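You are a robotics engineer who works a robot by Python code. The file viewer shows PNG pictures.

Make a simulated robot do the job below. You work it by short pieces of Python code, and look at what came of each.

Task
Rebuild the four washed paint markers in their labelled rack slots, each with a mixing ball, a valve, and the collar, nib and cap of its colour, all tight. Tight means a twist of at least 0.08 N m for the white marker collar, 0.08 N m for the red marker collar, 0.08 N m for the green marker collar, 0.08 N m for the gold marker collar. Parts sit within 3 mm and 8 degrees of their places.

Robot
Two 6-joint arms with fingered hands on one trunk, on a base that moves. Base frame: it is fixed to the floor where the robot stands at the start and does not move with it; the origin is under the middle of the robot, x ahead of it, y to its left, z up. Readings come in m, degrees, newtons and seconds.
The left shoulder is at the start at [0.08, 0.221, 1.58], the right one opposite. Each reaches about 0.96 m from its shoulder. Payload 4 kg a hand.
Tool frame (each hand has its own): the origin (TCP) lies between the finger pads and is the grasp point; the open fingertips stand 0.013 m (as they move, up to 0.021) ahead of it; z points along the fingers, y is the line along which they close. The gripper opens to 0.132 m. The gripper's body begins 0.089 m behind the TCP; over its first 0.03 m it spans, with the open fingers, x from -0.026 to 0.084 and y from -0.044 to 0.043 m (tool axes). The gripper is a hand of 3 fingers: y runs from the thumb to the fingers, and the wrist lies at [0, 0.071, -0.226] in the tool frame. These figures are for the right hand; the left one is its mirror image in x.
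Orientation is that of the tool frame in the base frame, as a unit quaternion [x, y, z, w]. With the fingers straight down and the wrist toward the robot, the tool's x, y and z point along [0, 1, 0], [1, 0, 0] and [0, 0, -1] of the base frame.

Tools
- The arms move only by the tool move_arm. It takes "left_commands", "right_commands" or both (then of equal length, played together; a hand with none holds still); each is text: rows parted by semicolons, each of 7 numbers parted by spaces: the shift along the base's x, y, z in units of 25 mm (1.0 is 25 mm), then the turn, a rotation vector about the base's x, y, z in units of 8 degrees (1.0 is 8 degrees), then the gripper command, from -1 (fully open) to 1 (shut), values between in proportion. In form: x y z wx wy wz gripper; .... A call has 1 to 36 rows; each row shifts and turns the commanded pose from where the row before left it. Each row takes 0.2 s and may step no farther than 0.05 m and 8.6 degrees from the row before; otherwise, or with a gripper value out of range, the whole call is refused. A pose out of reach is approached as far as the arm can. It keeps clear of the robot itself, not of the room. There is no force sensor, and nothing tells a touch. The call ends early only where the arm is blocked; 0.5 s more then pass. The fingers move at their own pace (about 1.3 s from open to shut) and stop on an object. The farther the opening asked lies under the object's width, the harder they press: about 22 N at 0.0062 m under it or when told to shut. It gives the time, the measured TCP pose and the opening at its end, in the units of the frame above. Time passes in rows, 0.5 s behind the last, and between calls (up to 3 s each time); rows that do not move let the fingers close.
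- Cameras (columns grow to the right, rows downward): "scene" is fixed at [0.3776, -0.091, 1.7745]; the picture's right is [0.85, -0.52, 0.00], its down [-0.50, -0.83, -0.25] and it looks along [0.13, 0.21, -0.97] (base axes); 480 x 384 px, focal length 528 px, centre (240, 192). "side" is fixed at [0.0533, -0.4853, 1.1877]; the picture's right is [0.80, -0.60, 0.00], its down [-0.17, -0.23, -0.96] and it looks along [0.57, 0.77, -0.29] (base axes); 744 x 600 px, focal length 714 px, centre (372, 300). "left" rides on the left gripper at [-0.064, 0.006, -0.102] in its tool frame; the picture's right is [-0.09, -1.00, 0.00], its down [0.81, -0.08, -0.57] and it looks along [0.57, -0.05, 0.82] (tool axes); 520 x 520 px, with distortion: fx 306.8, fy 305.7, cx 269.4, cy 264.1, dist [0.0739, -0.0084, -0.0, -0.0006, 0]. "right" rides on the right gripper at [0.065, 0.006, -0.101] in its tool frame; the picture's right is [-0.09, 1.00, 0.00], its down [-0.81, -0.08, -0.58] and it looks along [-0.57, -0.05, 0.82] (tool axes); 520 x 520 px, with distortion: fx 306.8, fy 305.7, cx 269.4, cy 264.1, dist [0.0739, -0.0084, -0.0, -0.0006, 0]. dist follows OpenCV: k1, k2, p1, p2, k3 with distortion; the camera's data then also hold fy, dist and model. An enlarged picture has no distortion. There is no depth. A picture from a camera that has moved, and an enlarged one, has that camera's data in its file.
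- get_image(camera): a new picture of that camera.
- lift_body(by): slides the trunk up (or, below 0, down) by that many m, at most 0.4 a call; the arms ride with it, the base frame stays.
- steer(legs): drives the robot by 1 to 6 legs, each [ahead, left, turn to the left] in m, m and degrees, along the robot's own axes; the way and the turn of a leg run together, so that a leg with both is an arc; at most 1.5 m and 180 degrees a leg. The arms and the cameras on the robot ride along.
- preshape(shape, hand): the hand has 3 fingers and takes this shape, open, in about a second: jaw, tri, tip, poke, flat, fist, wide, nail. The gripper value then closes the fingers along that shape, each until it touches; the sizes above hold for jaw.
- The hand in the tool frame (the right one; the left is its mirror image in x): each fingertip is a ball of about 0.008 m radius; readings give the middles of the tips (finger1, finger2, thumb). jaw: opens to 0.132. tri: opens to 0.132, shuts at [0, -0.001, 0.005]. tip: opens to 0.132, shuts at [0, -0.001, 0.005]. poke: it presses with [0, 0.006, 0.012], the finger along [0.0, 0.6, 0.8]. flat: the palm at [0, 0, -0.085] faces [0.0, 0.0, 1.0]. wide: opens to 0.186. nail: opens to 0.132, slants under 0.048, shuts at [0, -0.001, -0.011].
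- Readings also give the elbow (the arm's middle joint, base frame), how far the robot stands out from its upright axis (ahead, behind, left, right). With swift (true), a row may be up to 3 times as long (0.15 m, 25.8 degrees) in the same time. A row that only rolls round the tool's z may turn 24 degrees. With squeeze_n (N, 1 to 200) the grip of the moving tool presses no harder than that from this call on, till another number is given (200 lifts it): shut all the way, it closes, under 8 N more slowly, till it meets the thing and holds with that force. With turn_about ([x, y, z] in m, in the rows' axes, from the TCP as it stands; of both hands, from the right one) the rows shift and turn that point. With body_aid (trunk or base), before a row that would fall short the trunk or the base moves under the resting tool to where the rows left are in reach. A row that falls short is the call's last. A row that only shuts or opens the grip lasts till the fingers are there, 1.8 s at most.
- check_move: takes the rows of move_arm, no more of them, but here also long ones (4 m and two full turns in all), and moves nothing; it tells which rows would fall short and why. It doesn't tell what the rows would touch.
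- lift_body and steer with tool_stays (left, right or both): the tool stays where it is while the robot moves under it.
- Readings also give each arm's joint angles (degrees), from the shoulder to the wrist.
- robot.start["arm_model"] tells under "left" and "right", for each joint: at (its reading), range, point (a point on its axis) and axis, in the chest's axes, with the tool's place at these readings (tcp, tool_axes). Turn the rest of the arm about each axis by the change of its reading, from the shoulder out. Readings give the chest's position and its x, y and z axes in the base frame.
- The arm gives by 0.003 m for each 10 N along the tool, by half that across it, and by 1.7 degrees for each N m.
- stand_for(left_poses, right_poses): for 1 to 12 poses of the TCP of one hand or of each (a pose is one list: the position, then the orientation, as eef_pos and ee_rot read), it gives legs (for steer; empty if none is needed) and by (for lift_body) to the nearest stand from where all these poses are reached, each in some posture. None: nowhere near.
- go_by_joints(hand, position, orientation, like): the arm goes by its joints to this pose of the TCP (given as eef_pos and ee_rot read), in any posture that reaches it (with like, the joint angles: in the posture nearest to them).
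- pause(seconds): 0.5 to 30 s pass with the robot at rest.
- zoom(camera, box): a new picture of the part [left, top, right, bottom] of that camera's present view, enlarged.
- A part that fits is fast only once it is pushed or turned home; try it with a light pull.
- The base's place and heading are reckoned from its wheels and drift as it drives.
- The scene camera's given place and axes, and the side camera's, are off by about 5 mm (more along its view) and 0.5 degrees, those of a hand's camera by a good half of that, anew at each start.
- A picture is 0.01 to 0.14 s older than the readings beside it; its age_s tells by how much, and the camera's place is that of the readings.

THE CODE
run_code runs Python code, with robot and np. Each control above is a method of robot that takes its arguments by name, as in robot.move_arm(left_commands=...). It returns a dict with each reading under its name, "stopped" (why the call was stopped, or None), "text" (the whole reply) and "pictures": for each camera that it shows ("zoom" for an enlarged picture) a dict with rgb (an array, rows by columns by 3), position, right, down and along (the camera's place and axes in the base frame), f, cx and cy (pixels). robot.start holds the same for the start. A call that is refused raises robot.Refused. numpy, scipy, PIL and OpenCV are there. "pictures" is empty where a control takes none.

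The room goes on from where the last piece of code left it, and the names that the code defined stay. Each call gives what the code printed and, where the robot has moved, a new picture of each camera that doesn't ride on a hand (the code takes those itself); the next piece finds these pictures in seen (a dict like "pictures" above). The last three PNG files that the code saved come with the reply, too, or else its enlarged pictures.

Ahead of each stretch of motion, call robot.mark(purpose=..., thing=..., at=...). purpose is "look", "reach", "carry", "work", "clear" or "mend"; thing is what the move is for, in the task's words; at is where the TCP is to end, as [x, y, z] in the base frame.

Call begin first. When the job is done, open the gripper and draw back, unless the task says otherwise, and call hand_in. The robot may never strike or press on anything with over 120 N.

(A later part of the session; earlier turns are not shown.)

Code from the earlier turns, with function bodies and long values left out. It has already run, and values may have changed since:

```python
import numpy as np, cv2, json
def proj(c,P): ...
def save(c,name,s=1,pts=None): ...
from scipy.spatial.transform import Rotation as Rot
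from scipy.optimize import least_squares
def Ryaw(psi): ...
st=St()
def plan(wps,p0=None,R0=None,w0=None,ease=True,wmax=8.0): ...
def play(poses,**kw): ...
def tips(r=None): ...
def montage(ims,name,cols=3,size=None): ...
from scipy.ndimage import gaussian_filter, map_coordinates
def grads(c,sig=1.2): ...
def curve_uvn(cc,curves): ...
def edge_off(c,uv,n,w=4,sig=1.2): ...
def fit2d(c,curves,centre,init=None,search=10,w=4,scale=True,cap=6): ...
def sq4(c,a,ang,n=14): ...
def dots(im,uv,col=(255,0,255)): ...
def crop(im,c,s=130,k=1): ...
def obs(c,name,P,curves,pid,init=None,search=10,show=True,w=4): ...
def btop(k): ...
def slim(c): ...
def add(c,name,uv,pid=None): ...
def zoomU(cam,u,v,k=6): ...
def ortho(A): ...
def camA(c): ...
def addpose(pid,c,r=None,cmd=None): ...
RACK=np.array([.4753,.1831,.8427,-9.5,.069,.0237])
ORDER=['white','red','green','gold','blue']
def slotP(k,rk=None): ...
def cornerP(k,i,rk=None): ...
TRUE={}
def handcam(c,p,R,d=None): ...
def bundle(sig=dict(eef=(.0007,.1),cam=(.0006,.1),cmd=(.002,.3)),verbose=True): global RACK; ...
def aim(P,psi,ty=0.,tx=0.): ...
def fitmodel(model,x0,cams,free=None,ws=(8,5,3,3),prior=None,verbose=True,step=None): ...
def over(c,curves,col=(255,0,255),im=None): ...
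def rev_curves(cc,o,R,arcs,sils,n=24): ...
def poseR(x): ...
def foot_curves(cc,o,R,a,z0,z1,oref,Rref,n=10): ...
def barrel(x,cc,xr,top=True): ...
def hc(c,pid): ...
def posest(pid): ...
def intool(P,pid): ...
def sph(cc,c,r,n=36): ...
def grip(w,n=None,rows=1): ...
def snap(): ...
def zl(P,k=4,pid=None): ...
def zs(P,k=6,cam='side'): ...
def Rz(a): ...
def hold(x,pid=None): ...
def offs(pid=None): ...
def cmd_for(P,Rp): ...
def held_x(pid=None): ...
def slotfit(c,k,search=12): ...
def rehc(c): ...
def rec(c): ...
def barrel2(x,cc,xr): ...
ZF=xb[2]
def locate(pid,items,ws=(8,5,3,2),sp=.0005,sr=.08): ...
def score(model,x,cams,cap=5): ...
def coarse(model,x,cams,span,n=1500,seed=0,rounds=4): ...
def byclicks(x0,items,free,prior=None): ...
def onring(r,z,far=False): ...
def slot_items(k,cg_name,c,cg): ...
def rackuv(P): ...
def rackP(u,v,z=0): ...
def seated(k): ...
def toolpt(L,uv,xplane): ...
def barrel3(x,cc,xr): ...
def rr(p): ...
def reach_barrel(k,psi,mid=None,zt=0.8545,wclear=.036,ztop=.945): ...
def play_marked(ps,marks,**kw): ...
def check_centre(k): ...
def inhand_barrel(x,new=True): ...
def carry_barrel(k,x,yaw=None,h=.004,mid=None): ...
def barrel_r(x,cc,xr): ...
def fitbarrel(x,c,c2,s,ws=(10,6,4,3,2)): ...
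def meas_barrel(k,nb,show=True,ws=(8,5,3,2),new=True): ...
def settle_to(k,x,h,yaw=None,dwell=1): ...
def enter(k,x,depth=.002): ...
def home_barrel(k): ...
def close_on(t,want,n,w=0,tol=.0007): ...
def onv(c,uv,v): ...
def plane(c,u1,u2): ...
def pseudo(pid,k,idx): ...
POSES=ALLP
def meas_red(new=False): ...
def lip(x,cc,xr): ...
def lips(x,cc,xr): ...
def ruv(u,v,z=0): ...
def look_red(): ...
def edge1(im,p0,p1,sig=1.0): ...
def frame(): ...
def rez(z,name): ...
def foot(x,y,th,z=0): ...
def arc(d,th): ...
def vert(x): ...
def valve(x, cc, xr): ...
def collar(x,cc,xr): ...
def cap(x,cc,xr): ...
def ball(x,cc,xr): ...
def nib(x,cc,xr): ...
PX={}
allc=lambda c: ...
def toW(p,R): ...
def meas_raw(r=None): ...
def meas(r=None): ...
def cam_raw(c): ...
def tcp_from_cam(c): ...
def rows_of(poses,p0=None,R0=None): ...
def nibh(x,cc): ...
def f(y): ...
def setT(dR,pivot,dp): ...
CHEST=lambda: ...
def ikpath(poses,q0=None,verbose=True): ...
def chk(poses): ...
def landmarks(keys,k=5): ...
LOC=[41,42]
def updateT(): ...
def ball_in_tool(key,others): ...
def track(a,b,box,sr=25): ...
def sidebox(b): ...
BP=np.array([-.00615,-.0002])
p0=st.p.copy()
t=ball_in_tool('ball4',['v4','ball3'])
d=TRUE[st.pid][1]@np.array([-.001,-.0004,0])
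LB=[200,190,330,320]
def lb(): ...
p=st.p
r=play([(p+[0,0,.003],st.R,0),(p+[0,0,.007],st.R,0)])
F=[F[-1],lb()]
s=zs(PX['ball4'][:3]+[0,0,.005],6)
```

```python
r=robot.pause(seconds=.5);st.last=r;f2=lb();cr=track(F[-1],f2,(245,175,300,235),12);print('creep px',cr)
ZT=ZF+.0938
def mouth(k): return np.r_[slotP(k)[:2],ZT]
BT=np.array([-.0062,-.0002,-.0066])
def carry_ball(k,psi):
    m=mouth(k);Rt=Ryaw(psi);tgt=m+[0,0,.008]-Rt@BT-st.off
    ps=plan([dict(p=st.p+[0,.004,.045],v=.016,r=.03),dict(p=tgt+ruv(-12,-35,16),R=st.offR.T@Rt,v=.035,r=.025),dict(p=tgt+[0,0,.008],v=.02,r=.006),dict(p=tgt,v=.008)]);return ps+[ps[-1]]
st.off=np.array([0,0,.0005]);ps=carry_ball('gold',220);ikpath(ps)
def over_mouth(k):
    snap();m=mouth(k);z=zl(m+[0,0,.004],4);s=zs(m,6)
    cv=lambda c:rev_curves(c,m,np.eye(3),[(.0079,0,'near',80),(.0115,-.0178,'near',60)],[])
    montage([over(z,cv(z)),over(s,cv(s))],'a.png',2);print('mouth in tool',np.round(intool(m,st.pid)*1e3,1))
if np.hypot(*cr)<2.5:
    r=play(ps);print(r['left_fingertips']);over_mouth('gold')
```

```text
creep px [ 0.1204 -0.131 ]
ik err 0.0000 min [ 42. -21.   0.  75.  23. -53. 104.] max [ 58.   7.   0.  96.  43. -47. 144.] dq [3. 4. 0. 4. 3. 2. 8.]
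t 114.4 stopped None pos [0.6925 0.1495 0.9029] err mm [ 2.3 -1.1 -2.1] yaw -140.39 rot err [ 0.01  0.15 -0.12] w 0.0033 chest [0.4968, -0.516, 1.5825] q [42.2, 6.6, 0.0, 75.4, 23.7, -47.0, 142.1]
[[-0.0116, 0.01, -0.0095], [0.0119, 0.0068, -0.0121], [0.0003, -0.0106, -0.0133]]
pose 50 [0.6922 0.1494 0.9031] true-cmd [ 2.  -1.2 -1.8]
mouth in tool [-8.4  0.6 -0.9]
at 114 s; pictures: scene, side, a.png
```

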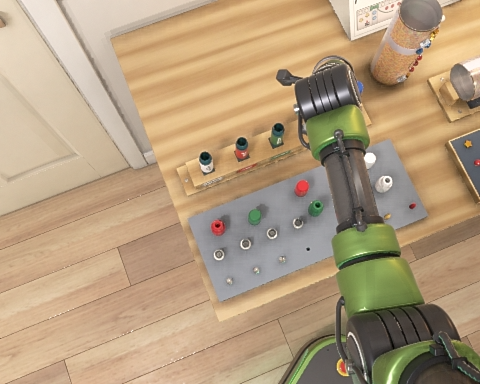

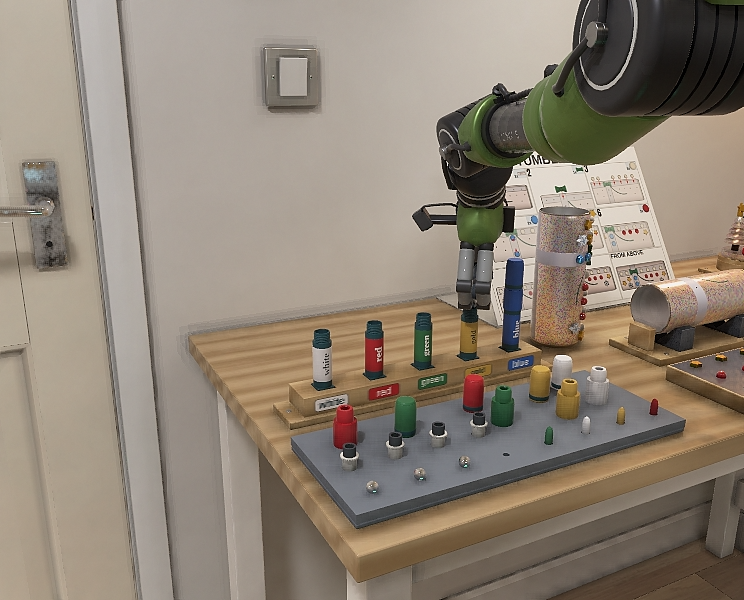

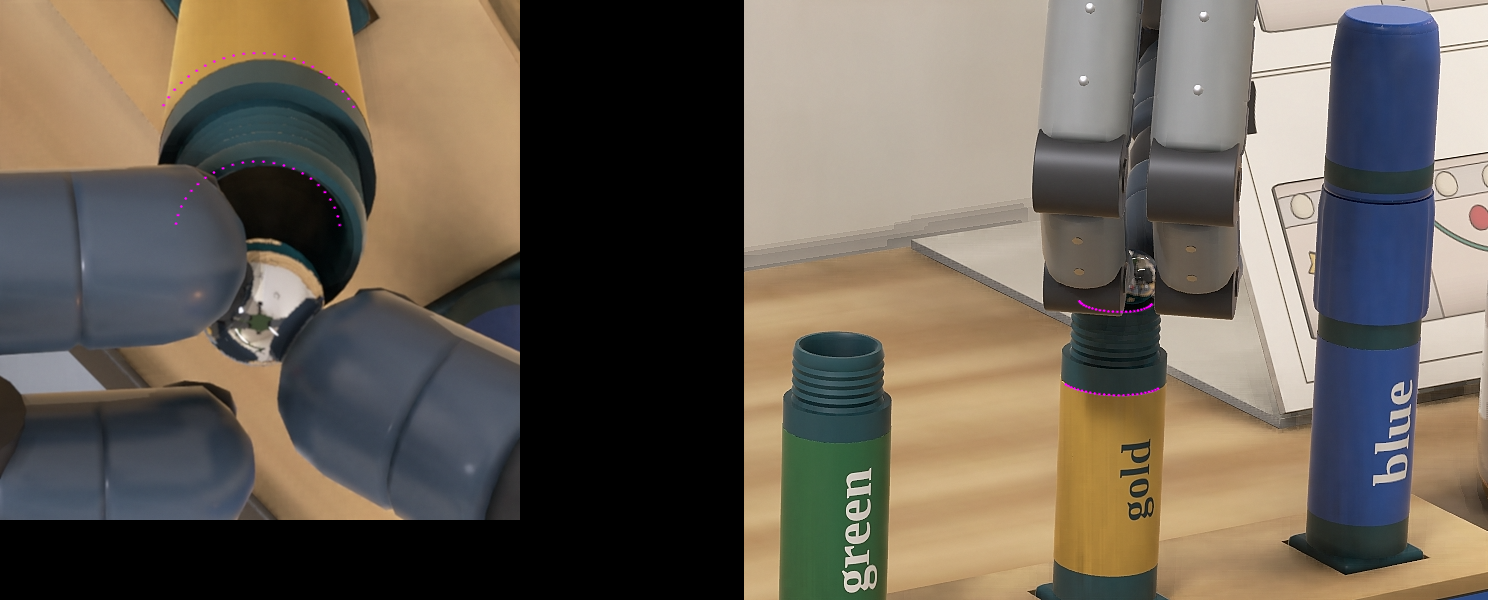

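```python
def label_items(k,z=None):
    m=mouth(k);z=zl(m+[0,0,-.03],3) if z is None else z
    return (z,rev_curves(z,m,np.eye(3),[(.0115,-.0178,'near',60),(.0115,-.0598,'near',50)],[]))
def rack_items(k):
    u=ORDER.index(k)*RACK[4];cb=zl(rackP(u-.03,.01),3)
    return (cb,[np.linspace(rackP(u-.05 if u>0 else -.03,.025),rackP(u+.005,.025),20)])
it=[label_items('gold'),rack_items('gold'),label_items('green')];locate(st.pid,it,ws=(8,5,3,2),sp=.001,sr=.15);LOC.append(st.pid)
montage([over(rehc(z),cv) for z,cv in it],'b.png',3)
t=intool(mouth('gold'),st.pid);print(t)
d=TRUE[st.pid][1]@np.array([t[0]-BT[0],t[1]-BT[1],0]);d[2]=.0006;print(d)
p=st.p+d
r=play([(p,st.R,0),(p,st.R,0)])
over_mouth('gold')
```

```text
locate 50 [ 0.01  0.01 -2.  ] [-1.14  1.05 -0.19] med 0.52 inl 0.72 n 111 true-cmd [ 2.   -1.22 -3.83] [-1.2   1.25 -0.3 ]
[-0.0084  0.0007 -0.0029]
[-0.0021  0.0011  0.0006]
t 115.2 stopped None pos [0.6904 0.1499 0.9044] err mm [ 2.3 -1.9 -1.2] yaw -140.39 rot err [ 0.01  0.15 -0.12] w 0.0033 chest [0.4967, -0.516, 1.5825] q [42.5, 6.5, 0.0, 75.7, 23.8, -47.3, 141.9]
pose 51 [0.6904 0.1502 0.9049] true-cmd [ 2.3 -1.5 -0.7]
mouth in tool [-6.6 -0.2  0.8]
at 115 s; pictures: scene, side, b.png, a.png
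```

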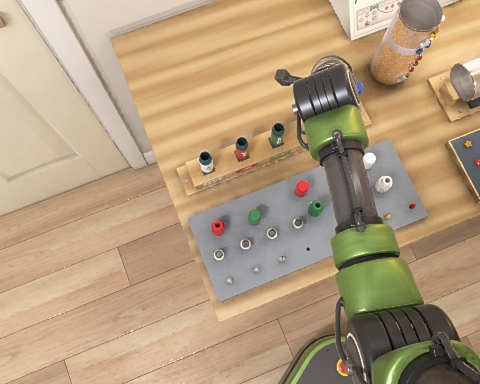

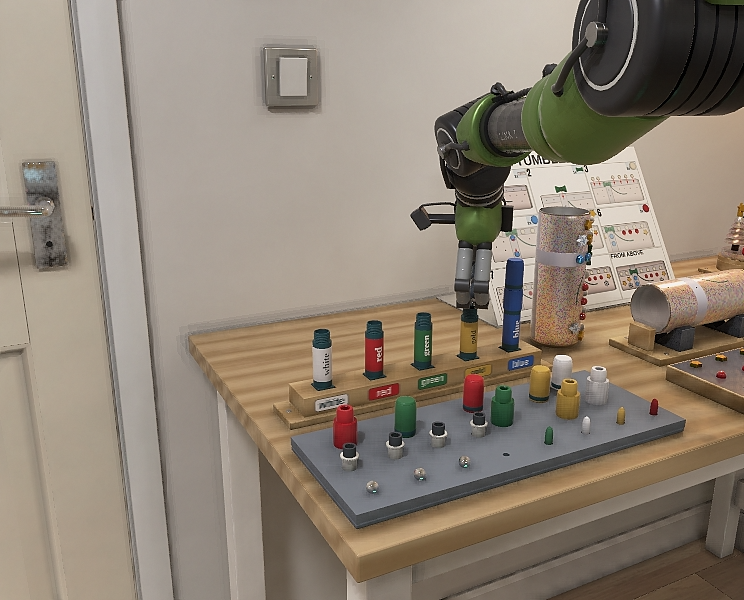

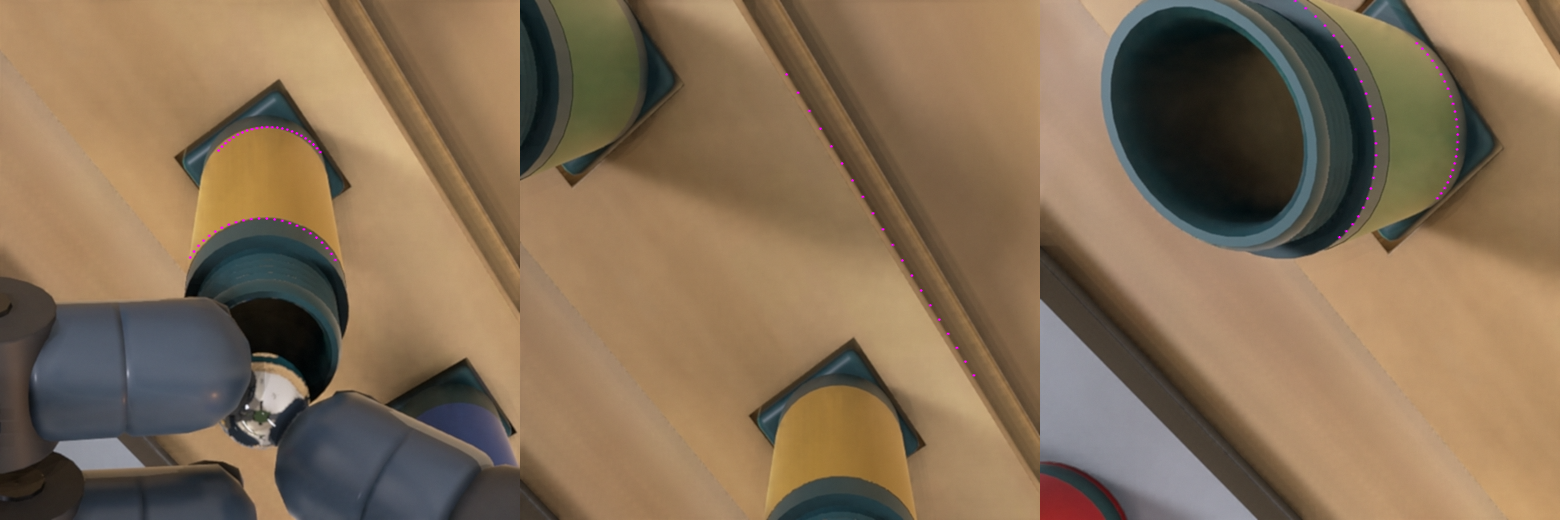

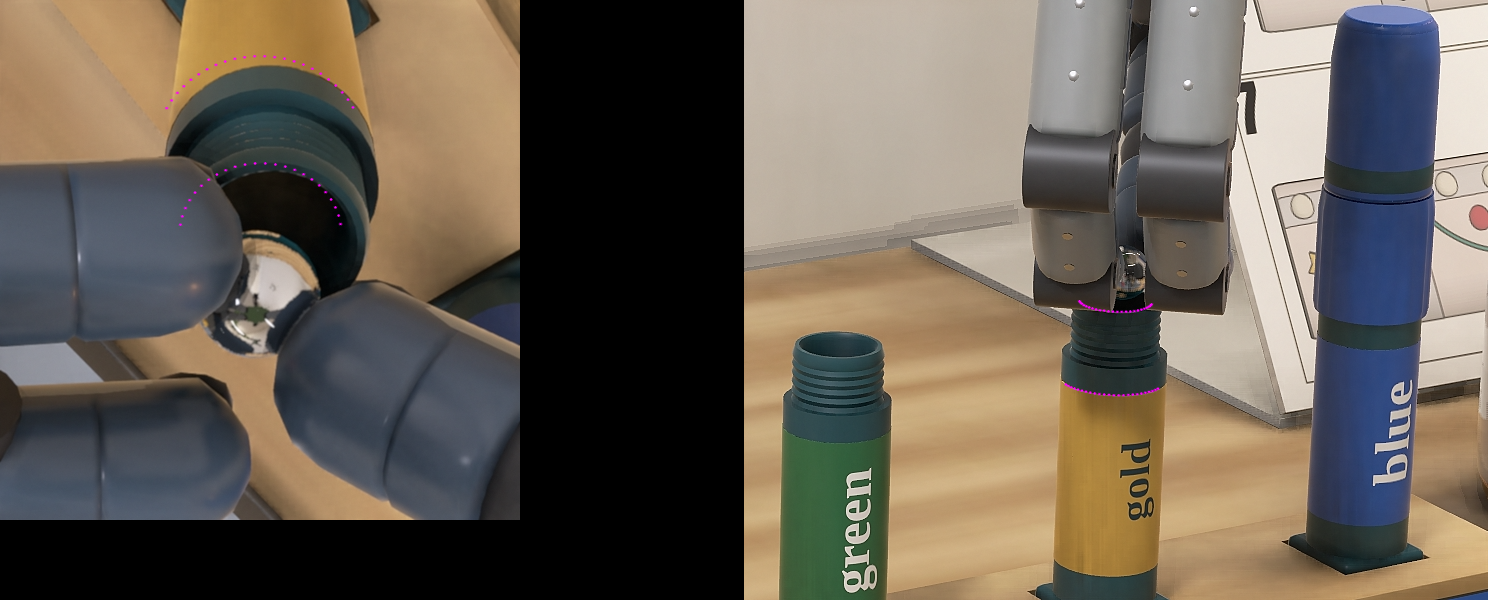

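```python
LOC.remove(50)
robot.mark(purpose='clear',thing='mixing ball',at=rr(st.p))
r=grip(.021);print(r['left_fingertips'])
over_mouth('gold')
```

```text
t 116.3 stopped None pos [0.6905 0.15   0.9046] err mm [ 2.4 -1.8 -1. ] yaw -140.39 rot err [ 0.01  0.15 -0.12] w 0.0205 chest [0.4967, -0.516, 1.5825] q [42.5, 6.5, 0.0, 75.7, 23.8, -47.4, 141.9]
[[-0.0119, 0.0179, -0.0093], [0.0125, 0.0176, -0.0114], [0.0007, -0.0197, -0.0121]]
pose 52 [0.6905 0.1503 0.9051] true-cmd [ 2.4 -1.4 -0.5]
mouth in tool [-6.6 -0.1  1. ]
at 116 s; pictures: scene, side, a.png
```

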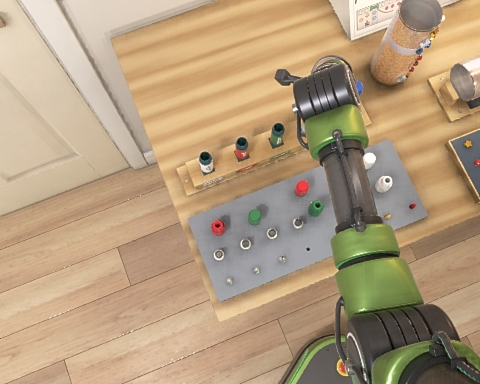

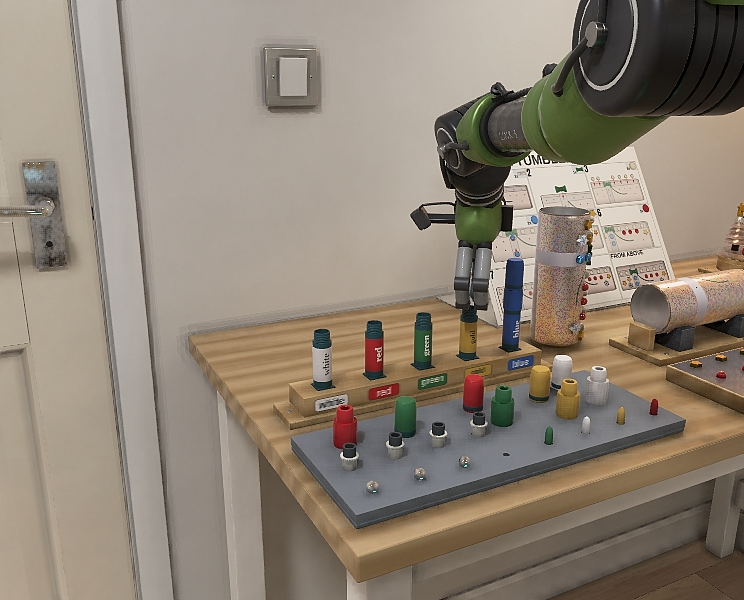

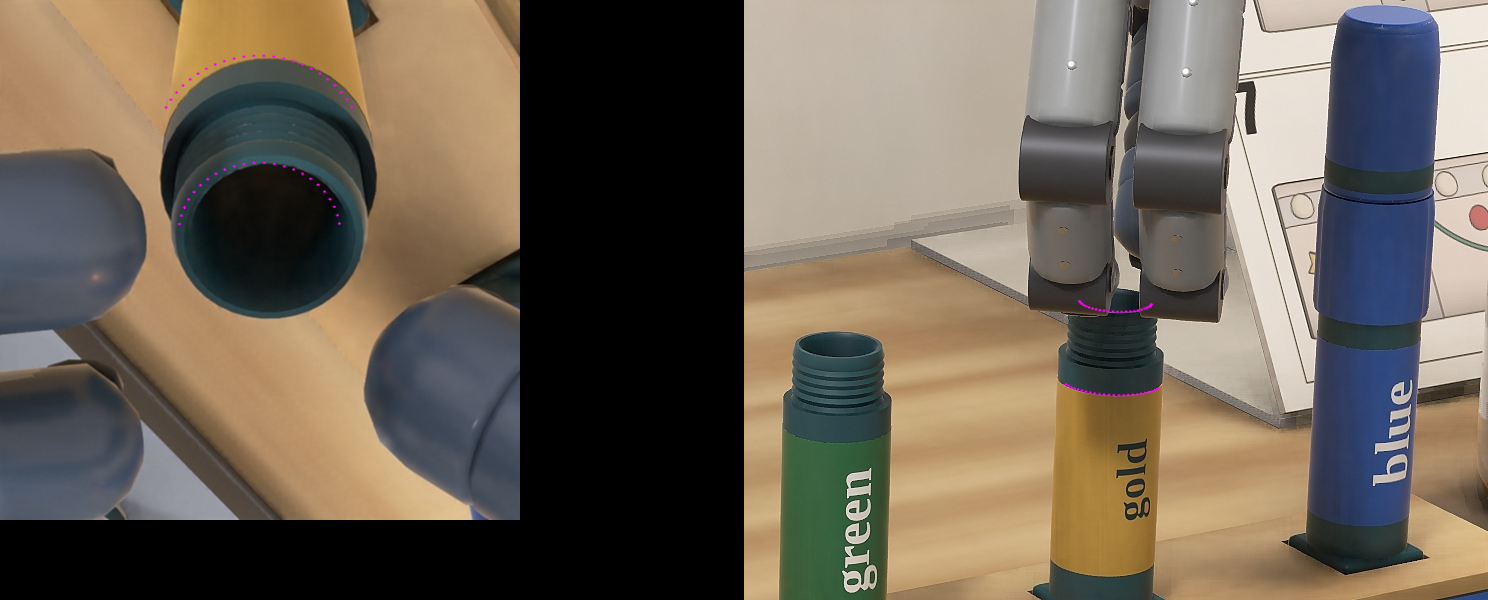

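```python
def edge_signed(c,uv,n,w,sig=1.2):
    """n points from dark to bright"""
    gx,gy=grads(c,sig);s=np.arange(-w,w+.01,.25);P=uv[:,None]+s[None,:,None]*n[:,None];co=[P[...,1]-.5,P[...,0]-.5]
    g=sum(map_coordinates(gx[k],co,order=1)*n[:,0,None]+map_coordinates(gy[k],co,order=1)*n[:,1,None] for k in range(3))/np.sqrt(3)
    i=(g*np.exp(-.5*(s/(1.5*w))**2)).argmax(1);ar=np.arange(len(i))
    for _ in range(6): i=np.where(g[ar,np.minimum(i+1,len(s)-1)]>g[ar,i],i+1,np.where(g[ar,np.maximum(i-1,0)]>g[ar,i],i-1,i))
    gm=g[ar,i];return s[i],(i>0)&(i<len(s)-1)&(gm>.8),gm
def locate(pid,items,ws=(8,5,3,2),sp=.0007,sr=.1):
    p0,R0=posest(pid);y=np.zeros(6)
    def T(y): return p0+y[:3],Rot.from_rotvec(np.radians(y[3:])).as_matrix()@R0
    for w in ws:
        E=[]
        for itx in items:
            c,cv=itx[:2];cc=handcam(c,*T(y));uv,n=curve_uvn(cc,cv);H,W=c['rgb'].shape[:2]
            if len(itx)>2:
                n=n*np.sign(((uv-proj(cc,itx[2]))*n).sum(1))[:,None]*itx[3];d,ok,gm=edge_signed(c,uv,n,2*w)
            else: d,ok,gm=edge_off(c,uv,n,2*w)
            ok&=(uv.min(1)>4)&(uv[:,0]<W-4)&(uv[:,1]<H-4);E.append((uv+d[:,None]*n,n,ok*np.sqrt(np.clip(gm,0,5)/5)/2))
        def f(y):
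            r=np.concatenate([((np.concatenate([proj(handcam(i_[0],*T(y)),P) for P in i_[1]])-e)*n).sum(1)*wt for i_,(e,n,wt) in zip(items,E)])
            fs=max(1,w/4);r=np.sign(r)*fs*np.sqrt(np.log1p((r/fs)**2))
            return np.r_[r,y/np.array([sp]*3+[sr]*3)*2.5]
        s=least_squares(f,y,x_scale=[1e-3]*3+[.1]*3);y=s.x
    TRUE[pid]=T(y);r=s.fun[:-6];r=r[r!=0]
    print('locate',pid,np.round(y[:3]*1e3,2),np.round(y[3:],2),'med %.2f inl %.2f n %d'%(np.median(abs(r)),(abs(r)<.7).mean(),len(r)),'true-cmd',np.round((TRUE[pid][0]-POSES[pid]['cmd'][0])*1e3,2),np.round(np.degrees(Rot.from_matrix(TRUE[pid][1]@POSES[pid]['cmd'][1].T).as_rotvec()),2))
def slot_item(k,zoom=5):
    S=slotP(k);cam=handcam(st.L,*TRUE[st.pid])['position'];cv=[]
    for P in sq4(S,RACK[5],RACK[3],16):
        nn=P.mean(0)-S;nn/=np.linalg.norm(nn)
        if (cam-P.mean(0))@nn>.012: cv.append(P)
    return (zl(S,zoom),cv,S,1)
def rack_locate(k,show=None):
    i=ORDER.index(k);it=[slot_item(k)]
    for j in(i-1,i+1):
        if 0<=j<=4:
            u,v=proj(handcam(st.L,*TRUE[st.pid]),slotP(ORDER[j]))[0]
            if 25<u<495 and 20<v<230: it.append(slot_item(ORDER[j],4))
    u=i*RACK[4];cb=zl(rackP(u-.02,.015),3)
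    it.append((cb,[np.linspace(rackP(max(u-.05,-.032),.025),rackP(u+.005,.025),20)],rackP(u,0),-1))
    if i==0: it.append((cb,[np.linspace(rackP(-.035,-.02),rackP(-.035,.022),16)],rackP(0,0),-1))
    it=[x for x in it if len(x[1])]
    locate(st.pid,it,ws=(9,5,3,2))
    if show: montage([over(rehc(x[0]),x[1]) for x in it],show,3)
rack_locate('gold','b.png');LOC.append(st.pid);updateT()
def reach_ball(key,psi=210):
    b=PX[key][:3];Rt=Ryaw(psi);tgt=np.array([b[0],b[1],.8178])-Rt@np.r_[BP,0]-st.off;up=st.p+[0,0,.018]
    dv=tgt-up;dv[2]=0;dv/=np.linalg.norm(dv)
    ps=plan([dict(p=up,v=.015,r=.012),dict(p=np.r_[tgt[:2]-dv[:2]*.012,.885],R=st.offR.T@Rt,v=.04,r=.03),dict(p=tgt+[0,0,.025],v=.025,r=.012),dict(p=tgt,v=.011)]);return ps+[ps[-1]],tgt
st.off=np.array([.0003,-.0007,.0005]);st.offR=Rot.from_rotvec(np.radians([-.1,.4,.1])).as_matrix()
ps,tgt=reach_ball('ball3');ikpath(ps)
for q,R,w in ps[::2]: print(np.round(rackuv(q)*1e3),end=' ')
```

```text
locate 52 [-0.81 -0.27 -0.08] [-0.01  0.02  0.03] med 0.15 inl 0.95 n 55 true-cmd [ 1.55 -1.68 -0.57] [ 0.02  0.21 -0.07]
T update [-0.29 -0.03 -0.04] 0.046 rms [0.38 0.34 0.13]
ik err 0.0000 min [ 43. -22.   0.  77.  23. -63.  92.] max [ 71.   7.   0.  99.  45. -49. 143.] dq [6. 5. 0. 5. 3. 3. 8.]
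[212.  -4.  79.] [181. -49.  81.] [ 140. -108.   69.] [  99. -168.   58.] [  70. -209.   30.] [  67. -214.   -2.] [  67. -214.  -17.]
at 116 s; pictures: b.png
```

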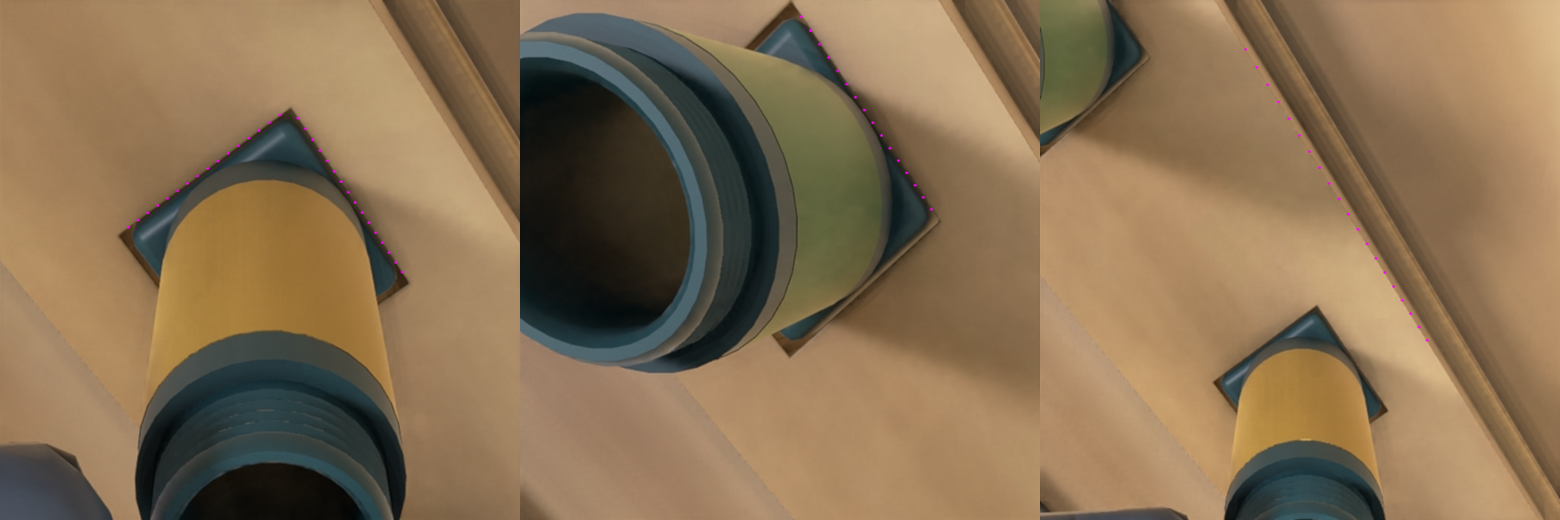

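```python
robot.mark(purpose='reach',thing='mixing ball',at=rr(tgt))
r=play(ps)
t=ball_in_tool('ball3',['v3','ball2']);LOC.append(st.pid)
def pinch_ball(t,want=(-.0057,-.0002)):
    d=TRUE[st.pid][1]@np.array([t[0]-want[0],t[1]-want[1],0]);d[2]=0;p=st.p+d;dz=TRUE[st.pid][0][2]-.8143+.0008;print('shift',np.round(d*1e3,2),'down',round(dz*1e3,2))
    r=play([(p+[0,0,-.15*dz],st.R,st.w),(p+[0,0,-.5*dz],st.R,st.w),(p+[0,0,-dz],st.R,st.w),(p+[0,0,-dz],st.R,0)],squeeze_n=3);print(r['left_fingertips']);return lb()
```

```text
t 120.1 stopped None pos [ 0.5099 -0.0303  0.8181] err mm [-0.2  1.8  0.8] yaw -150.19 rot err [-0.17  0.05 -0.09] w 0.0206 chest [0.4964, -0.517, 1.5844] q [71.8, -18.7, 0.0, 84.9, 45.1, -57.3, 91.2]
pose 53 [ 0.5097 -0.0306  0.8183] true-cmd [-0.4  1.5  1. ]
locate 53 [ 0.93 -1.04 -0.16] [-0.02  0.02  0.05] med 0.30 inl 0.84 n 154 true-cmd [0.52 0.42 0.87] [-0.22  0.14 -0.05]
ball in tool [-5.27  0.56 -3.05]
tips above mat [11.1 13.3 14. ]
at 120 s; pictures: scene, side, a.png
```

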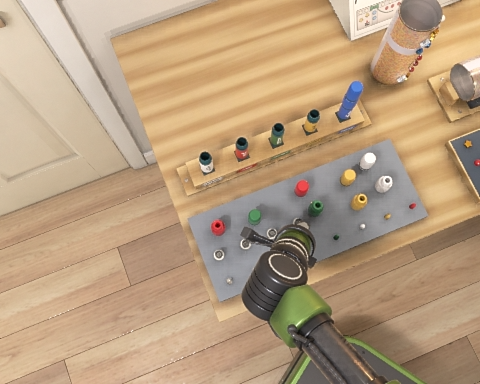

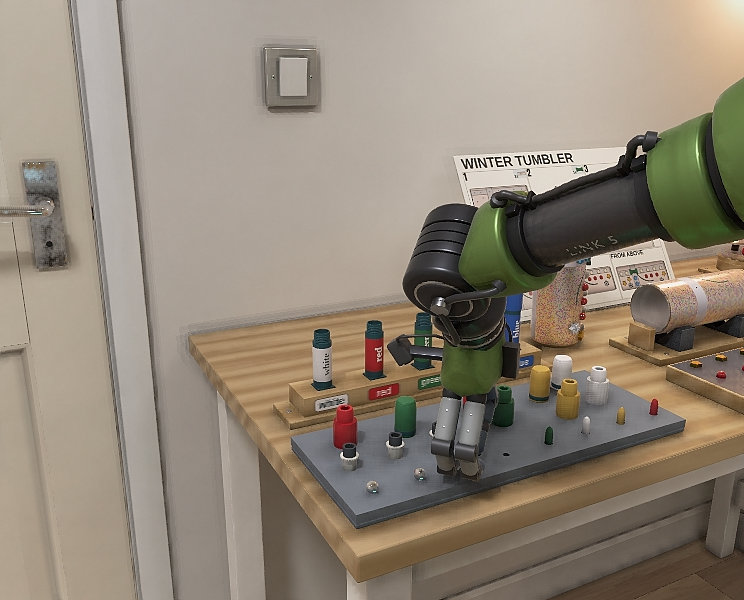

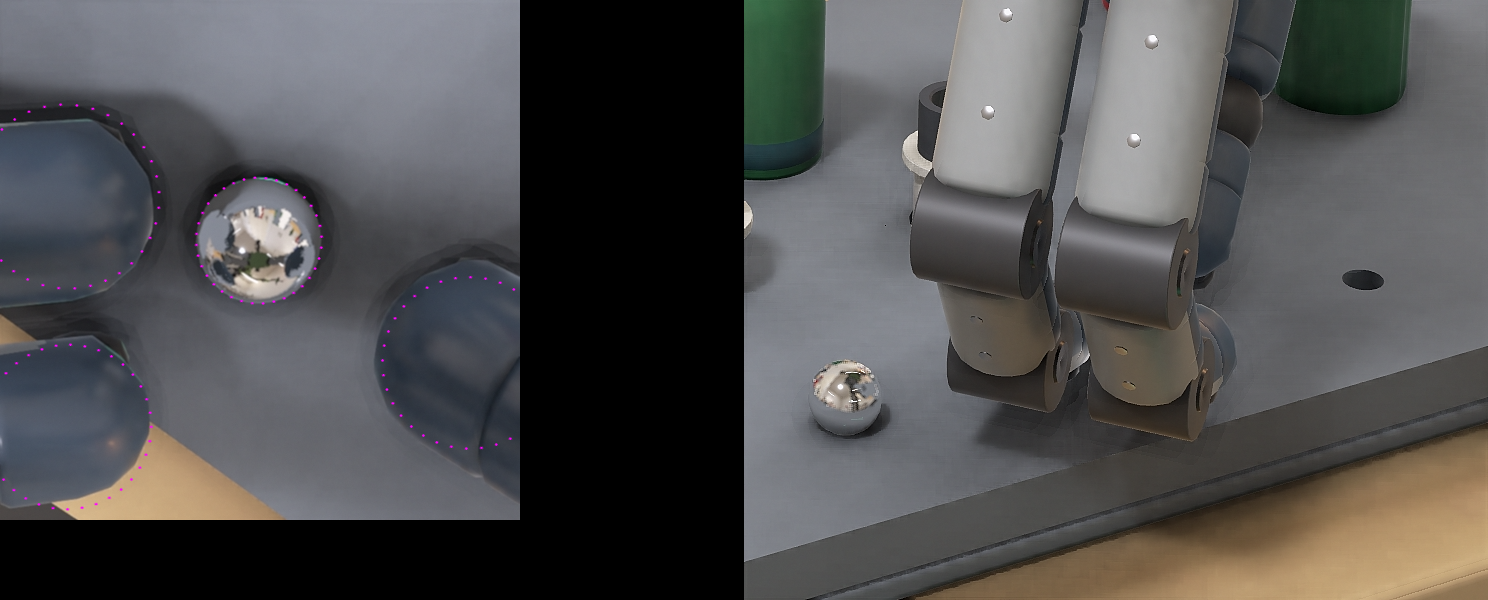

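```python
f1=pinch_ball(t)
def lift_check(k):
    robot.mark(purpose='carry',thing='mixing ball',at=rr(mouth(k)));p=st.p
    r=play([(p+[0,0,.003],st.R,0),(p+[0,0,.008],st.R,0)]);print(r['left_fingertips']);return lb()
if st.last['left_gripper_width']>.002:
    f2=lift_check('green');montage([f1,f2],'a.png',2)
else: save(f1,'a.png')
```

```text
shift [-0.44 -0.75  0.  ] down 4.67
t 121.7 stopped None pos [ 0.5098 -0.03    0.8139] err mm [0.1 2.8 1.2] yaw -150.19 rot err [ 0.03 -0.07 -0.09] w 0.0054 chest [0.4964, -0.5172, 1.5845] q [72.0, -18.4, 0.0, 83.9, 45.6, -56.7, 90.4]
[[-0.0109, 0.0098, -0.0113], [0.0113, 0.0103, -0.011], [-0.0005, -0.0128, -0.0121]]
t 122.7 stopped None pos [ 0.5104 -0.0333  0.8214] err mm [ 0.7 -0.5  0.7] yaw -150.19 rot err [-0.17  0.05 -0.09] w 0.0036 chest [0.4964, -0.5172, 1.5844] q [72.0, -19.1, 0.0, 85.6, 45.0, -57.6, 91.3]
[[-0.0119, 0.0094, -0.0102], [0.0124, 0.0068, -0.0121], [-0.0005, -0.0128, -0.0121]]
at 123 s; pictures: scene, side, a.png
```

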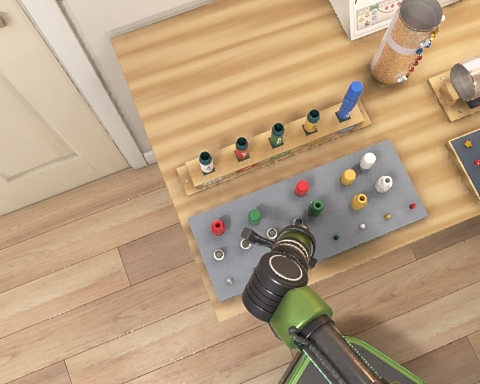

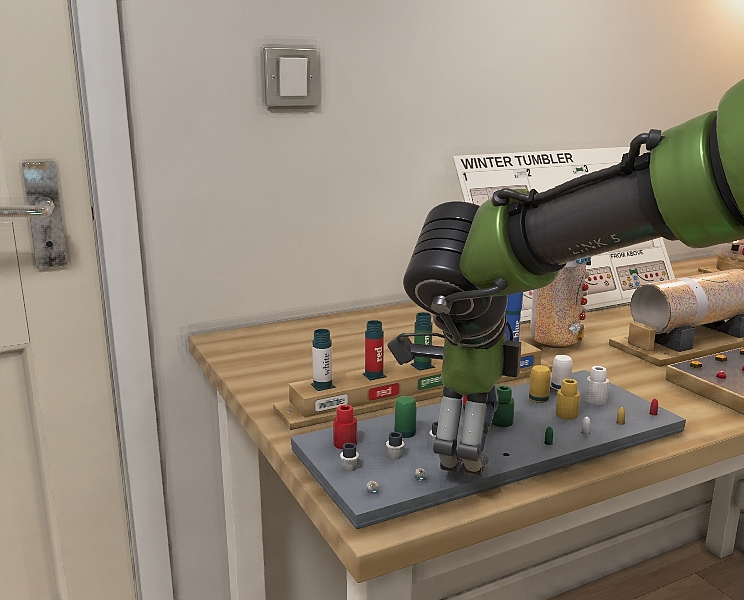

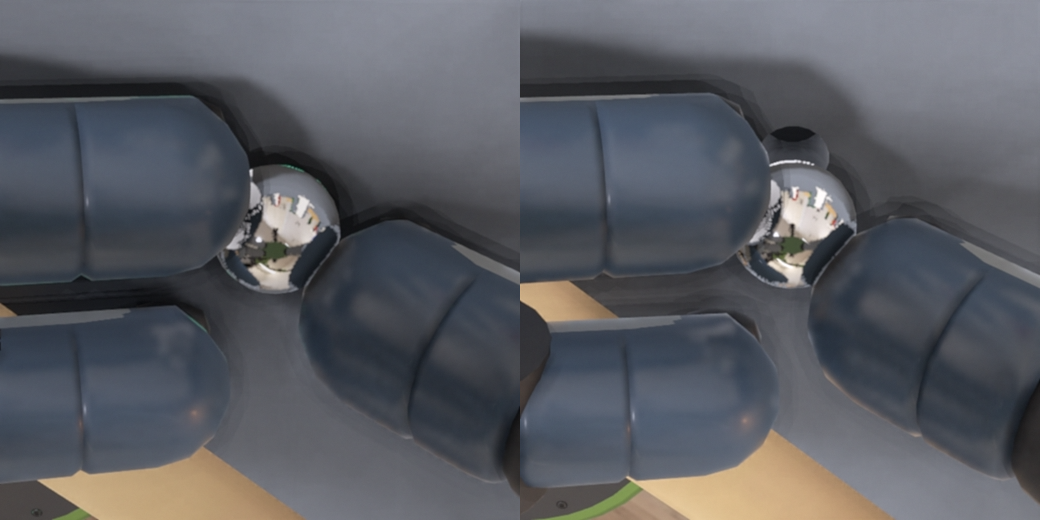

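```python
st.off=np.array([.0012,-.0013,-.0008]);st.offR=Rot.from_rotvec(np.radians([0,.2,-.05])).as_matrix()
def ball_over(k,psi=220):
    ps=carry_ball(k,psi);r=play(ps);snap();rack_locate(k);LOC.append(st.pid)
    m=mouth(k);t=intool(m,st.pid);print('mouth - ball, tool mm',np.round((t-BT)*1e3,2))
    z=zl(m+[0,0,.004],4);s=zs(m,6);b=TRUE[st.pid][0]+TRUE[st.pid][1]@BT
    cv=lambda c:rev_curves(c,m,np.eye(3),[(.0079,0,'near',80)],[])+[sph(c,b,.006)]
    montage([over(z,cv(z)),over(s,cv(s))],'a.png',2);return t
t=ball_over('green')
```

```text
t 125.7 stopped None pos [0.6206 0.1647 0.9085] err mm [0.5 1.2 2.2] yaw -139.99 rot err [-0.1   0.25 -0.04] w 0.0033 chest [0.4966, -0.5156, 1.5843] q [52.1, 5.5, 0.0, 77.4, 28.8, -52.6, 132.0]
pose 54 [0.6207 0.1643 0.908 ] true-cmd [0.7 0.8 1.8]
locate 54 [0.07 0.15 0.  ] [0.   0.   0.02] med 0.12 inl 1.00 n 59 true-cmd [0.75 0.97 1.75] [-0.16  0.27  0.05]
mouth - ball, tool mm [ 2.02  1.09 10.55]
at 126 s; pictures: scene, side, a.png
```

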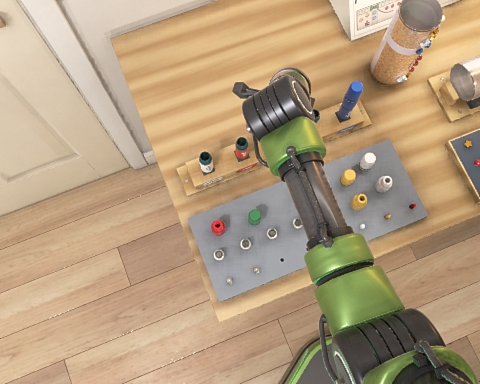

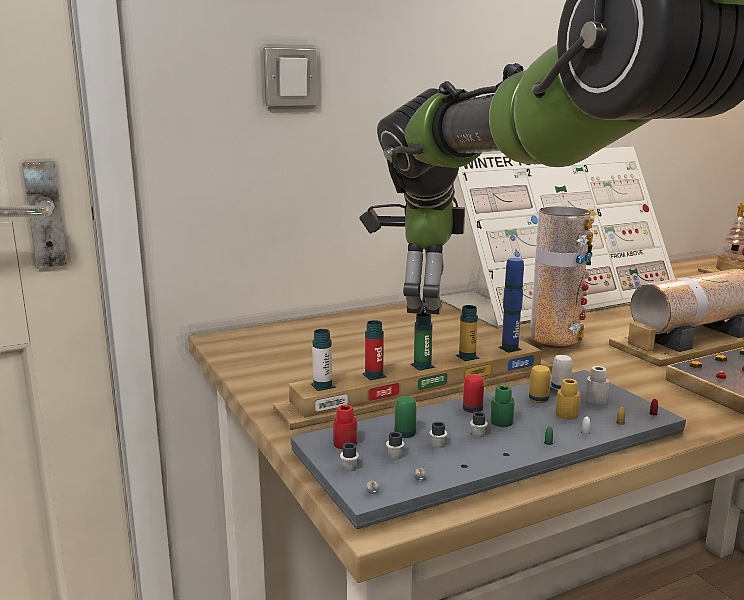

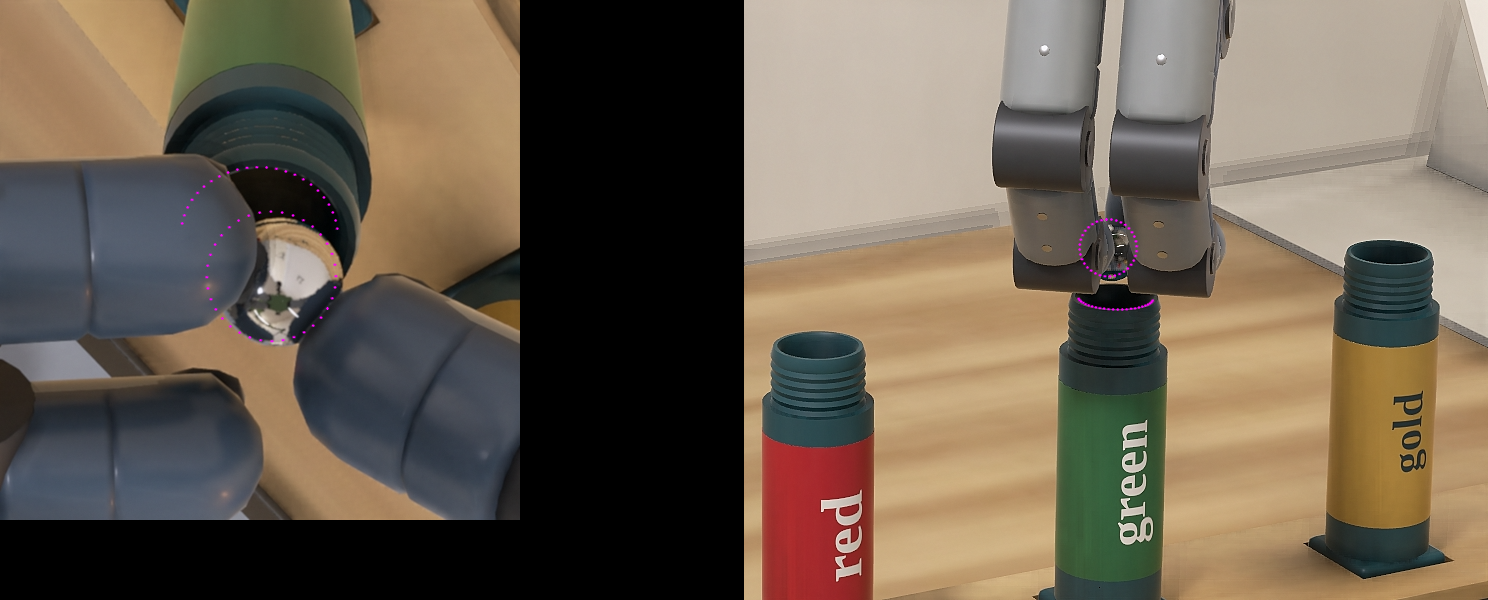

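```python
def drop_ball(k,t,extra=(0,0)):
    d=TRUE[st.pid][1]@np.array([t[0]-BT[0]-extra[0],t[1]-BT[1]-extra[1],0]);d[2]=-max(0,t[2]-BT[2]-.0078);p=st.p+d;print('shift',np.round(d*1e3,2))
    ps=[(p,st.R,0),(p,st.R,0)] if np.linalg.norm(d)>.001 else []
    r=play(ps+[(p if ps else st.p,st.R,.021)]);over_mouth(k)
drop_ball('green',t,(.0004,-.0005))
```

```text
shift [-0.17 -2.26 -2.75]
t 128.0 stopped None pos [0.6211 0.1616 0.9049] err mm [1.2 0.4 1.3] yaw -139.99 rot err [-0.1   0.25 -0.04] w 0.0203 chest [0.4966, -0.5155, 1.5843] q [52.0, 5.1, 0.0, 77.4, 28.9, -52.2, 131.9]
pose 55 [0.62   0.1614 0.9046] true-cmd [0.1 0.1 1.1]
mouth in tool [-6.  -1.7  0.5]
at 128 s; pictures: scene, side, a.png
```

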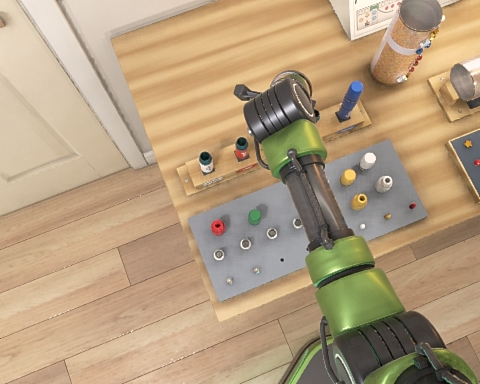

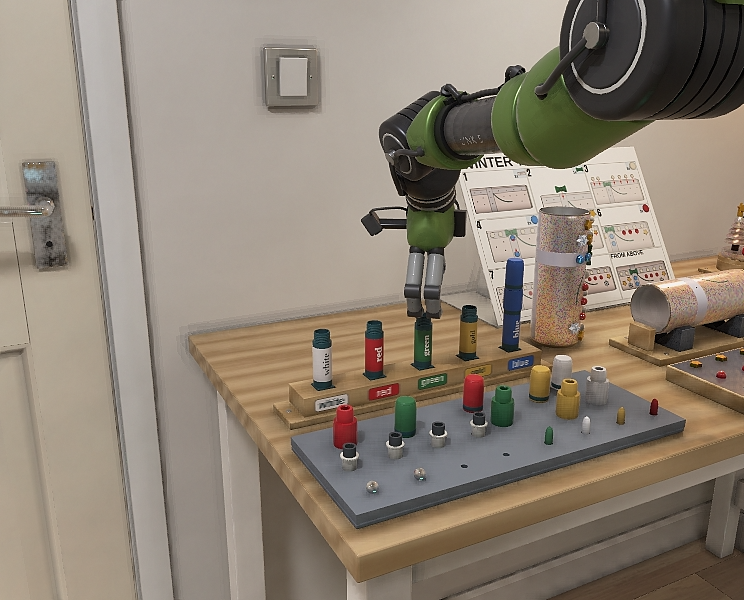

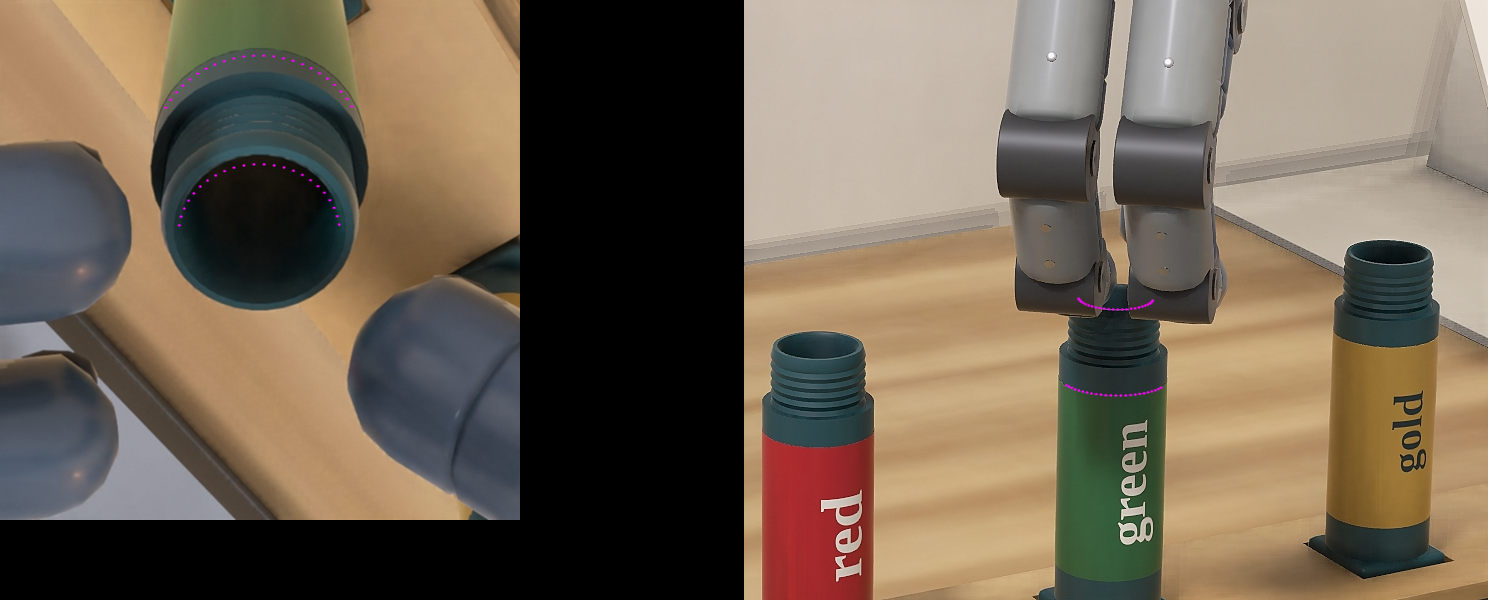

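```python
def get_ball(key,others,k,psi=210):
    st.off=np.array([.0004,-.0002,.0007]);st.offR=Rot.from_rotvec(np.radians([-.15,.2,0])).as_matrix()
    ps,tgt=reach_ball(key,psi);Q=ikpath(ps)
    robot.mark(purpose='reach',thing='mixing ball',at=rr(tgt));r=play(ps)
    t=ball_in_tool(key,others);LOC.append(st.pid)
    if np.hypot(t[0]+.0057,t[1])>.003 or r['stopped']: print('look first');return False
    f1=pinch_ball(t)
    if st.last['left_gripper_width']>.002:
        f2=lift_check(k);montage([f1,f2],'b.png',2);return True
    save(f1,'b.png');return False
ok=get_ball('ball2',['v2','ball1'],'red')
```

```text
ik err 0.0000 min [ 52. -19.   0.  79.  29. -70.  83.] max [ 84.   5.   0.  97.  44. -53. 133.] dq [7. 5. 0. 5. 3. 4. 8.]
t 130.9 stopped None pos [ 0.4595 -0.0248  0.8202] err mm [ 0.5 -1.   3.1] yaw -149.68 rot err [-0.41  0.21  0.32] w 0.0203 chest [0.4972, -0.5165, 1.5835] q [84.1, -16.5, 0.0, 83.6, 44.0, -65.5, 83.4]
pose 56 [ 0.4593 -0.0245  0.8197] true-cmd [ 0.3 -0.7  2.6]
locate 56 [ 0.42 -0.54 -0.12] [-0.11 -0.02  0.12] med 0.39 inl 0.75 n 163 true-cmd [ 0.7  -1.2   2.51] [-0.57  0.19  0.44]
ball in tool [-7.15 -0.49 -1.64]
tips above mat [13.3 14.4 14.8]
shift [-0.48  1.4   0.  ] down 6.11
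t 133.0 stopped None pos [ 0.46   -0.023   0.8146] err mm [ 1.5 -0.6  3.6] yaw -149.68 rot err [-0.31  0.16  0.32] w 0.0037 chest [0.4973, -0.5168, 1.5834] q [84.1, -15.7, 0.0, 81.9, 44.4, -64.8, 82.6]
[[-0.0126, 0.0115, -0.0113], [0.0113, 0.0074, -0.0106], [-0.0001, -0.0113, -0.0134]]
t 134.0 stopped None pos [ 0.4585 -0.0229  0.8194] err mm [-0.  -0.5  0.4] yaw -149.68 rot err [-0.41  0.21  0.32] w 0.0037 chest [0.4972, -0.5168, 1.5834] q [84.2, -16.1, 0.0, 83.4, 44.0, -65.6, 83.5]
[[-0.0125, 0.0092, -0.0108], [0.0114, 0.0073, -0.0121], [0.0001, -0.0107, -0.0112]]
at 134 s; pictures: scene, side, a.png, b.png
```

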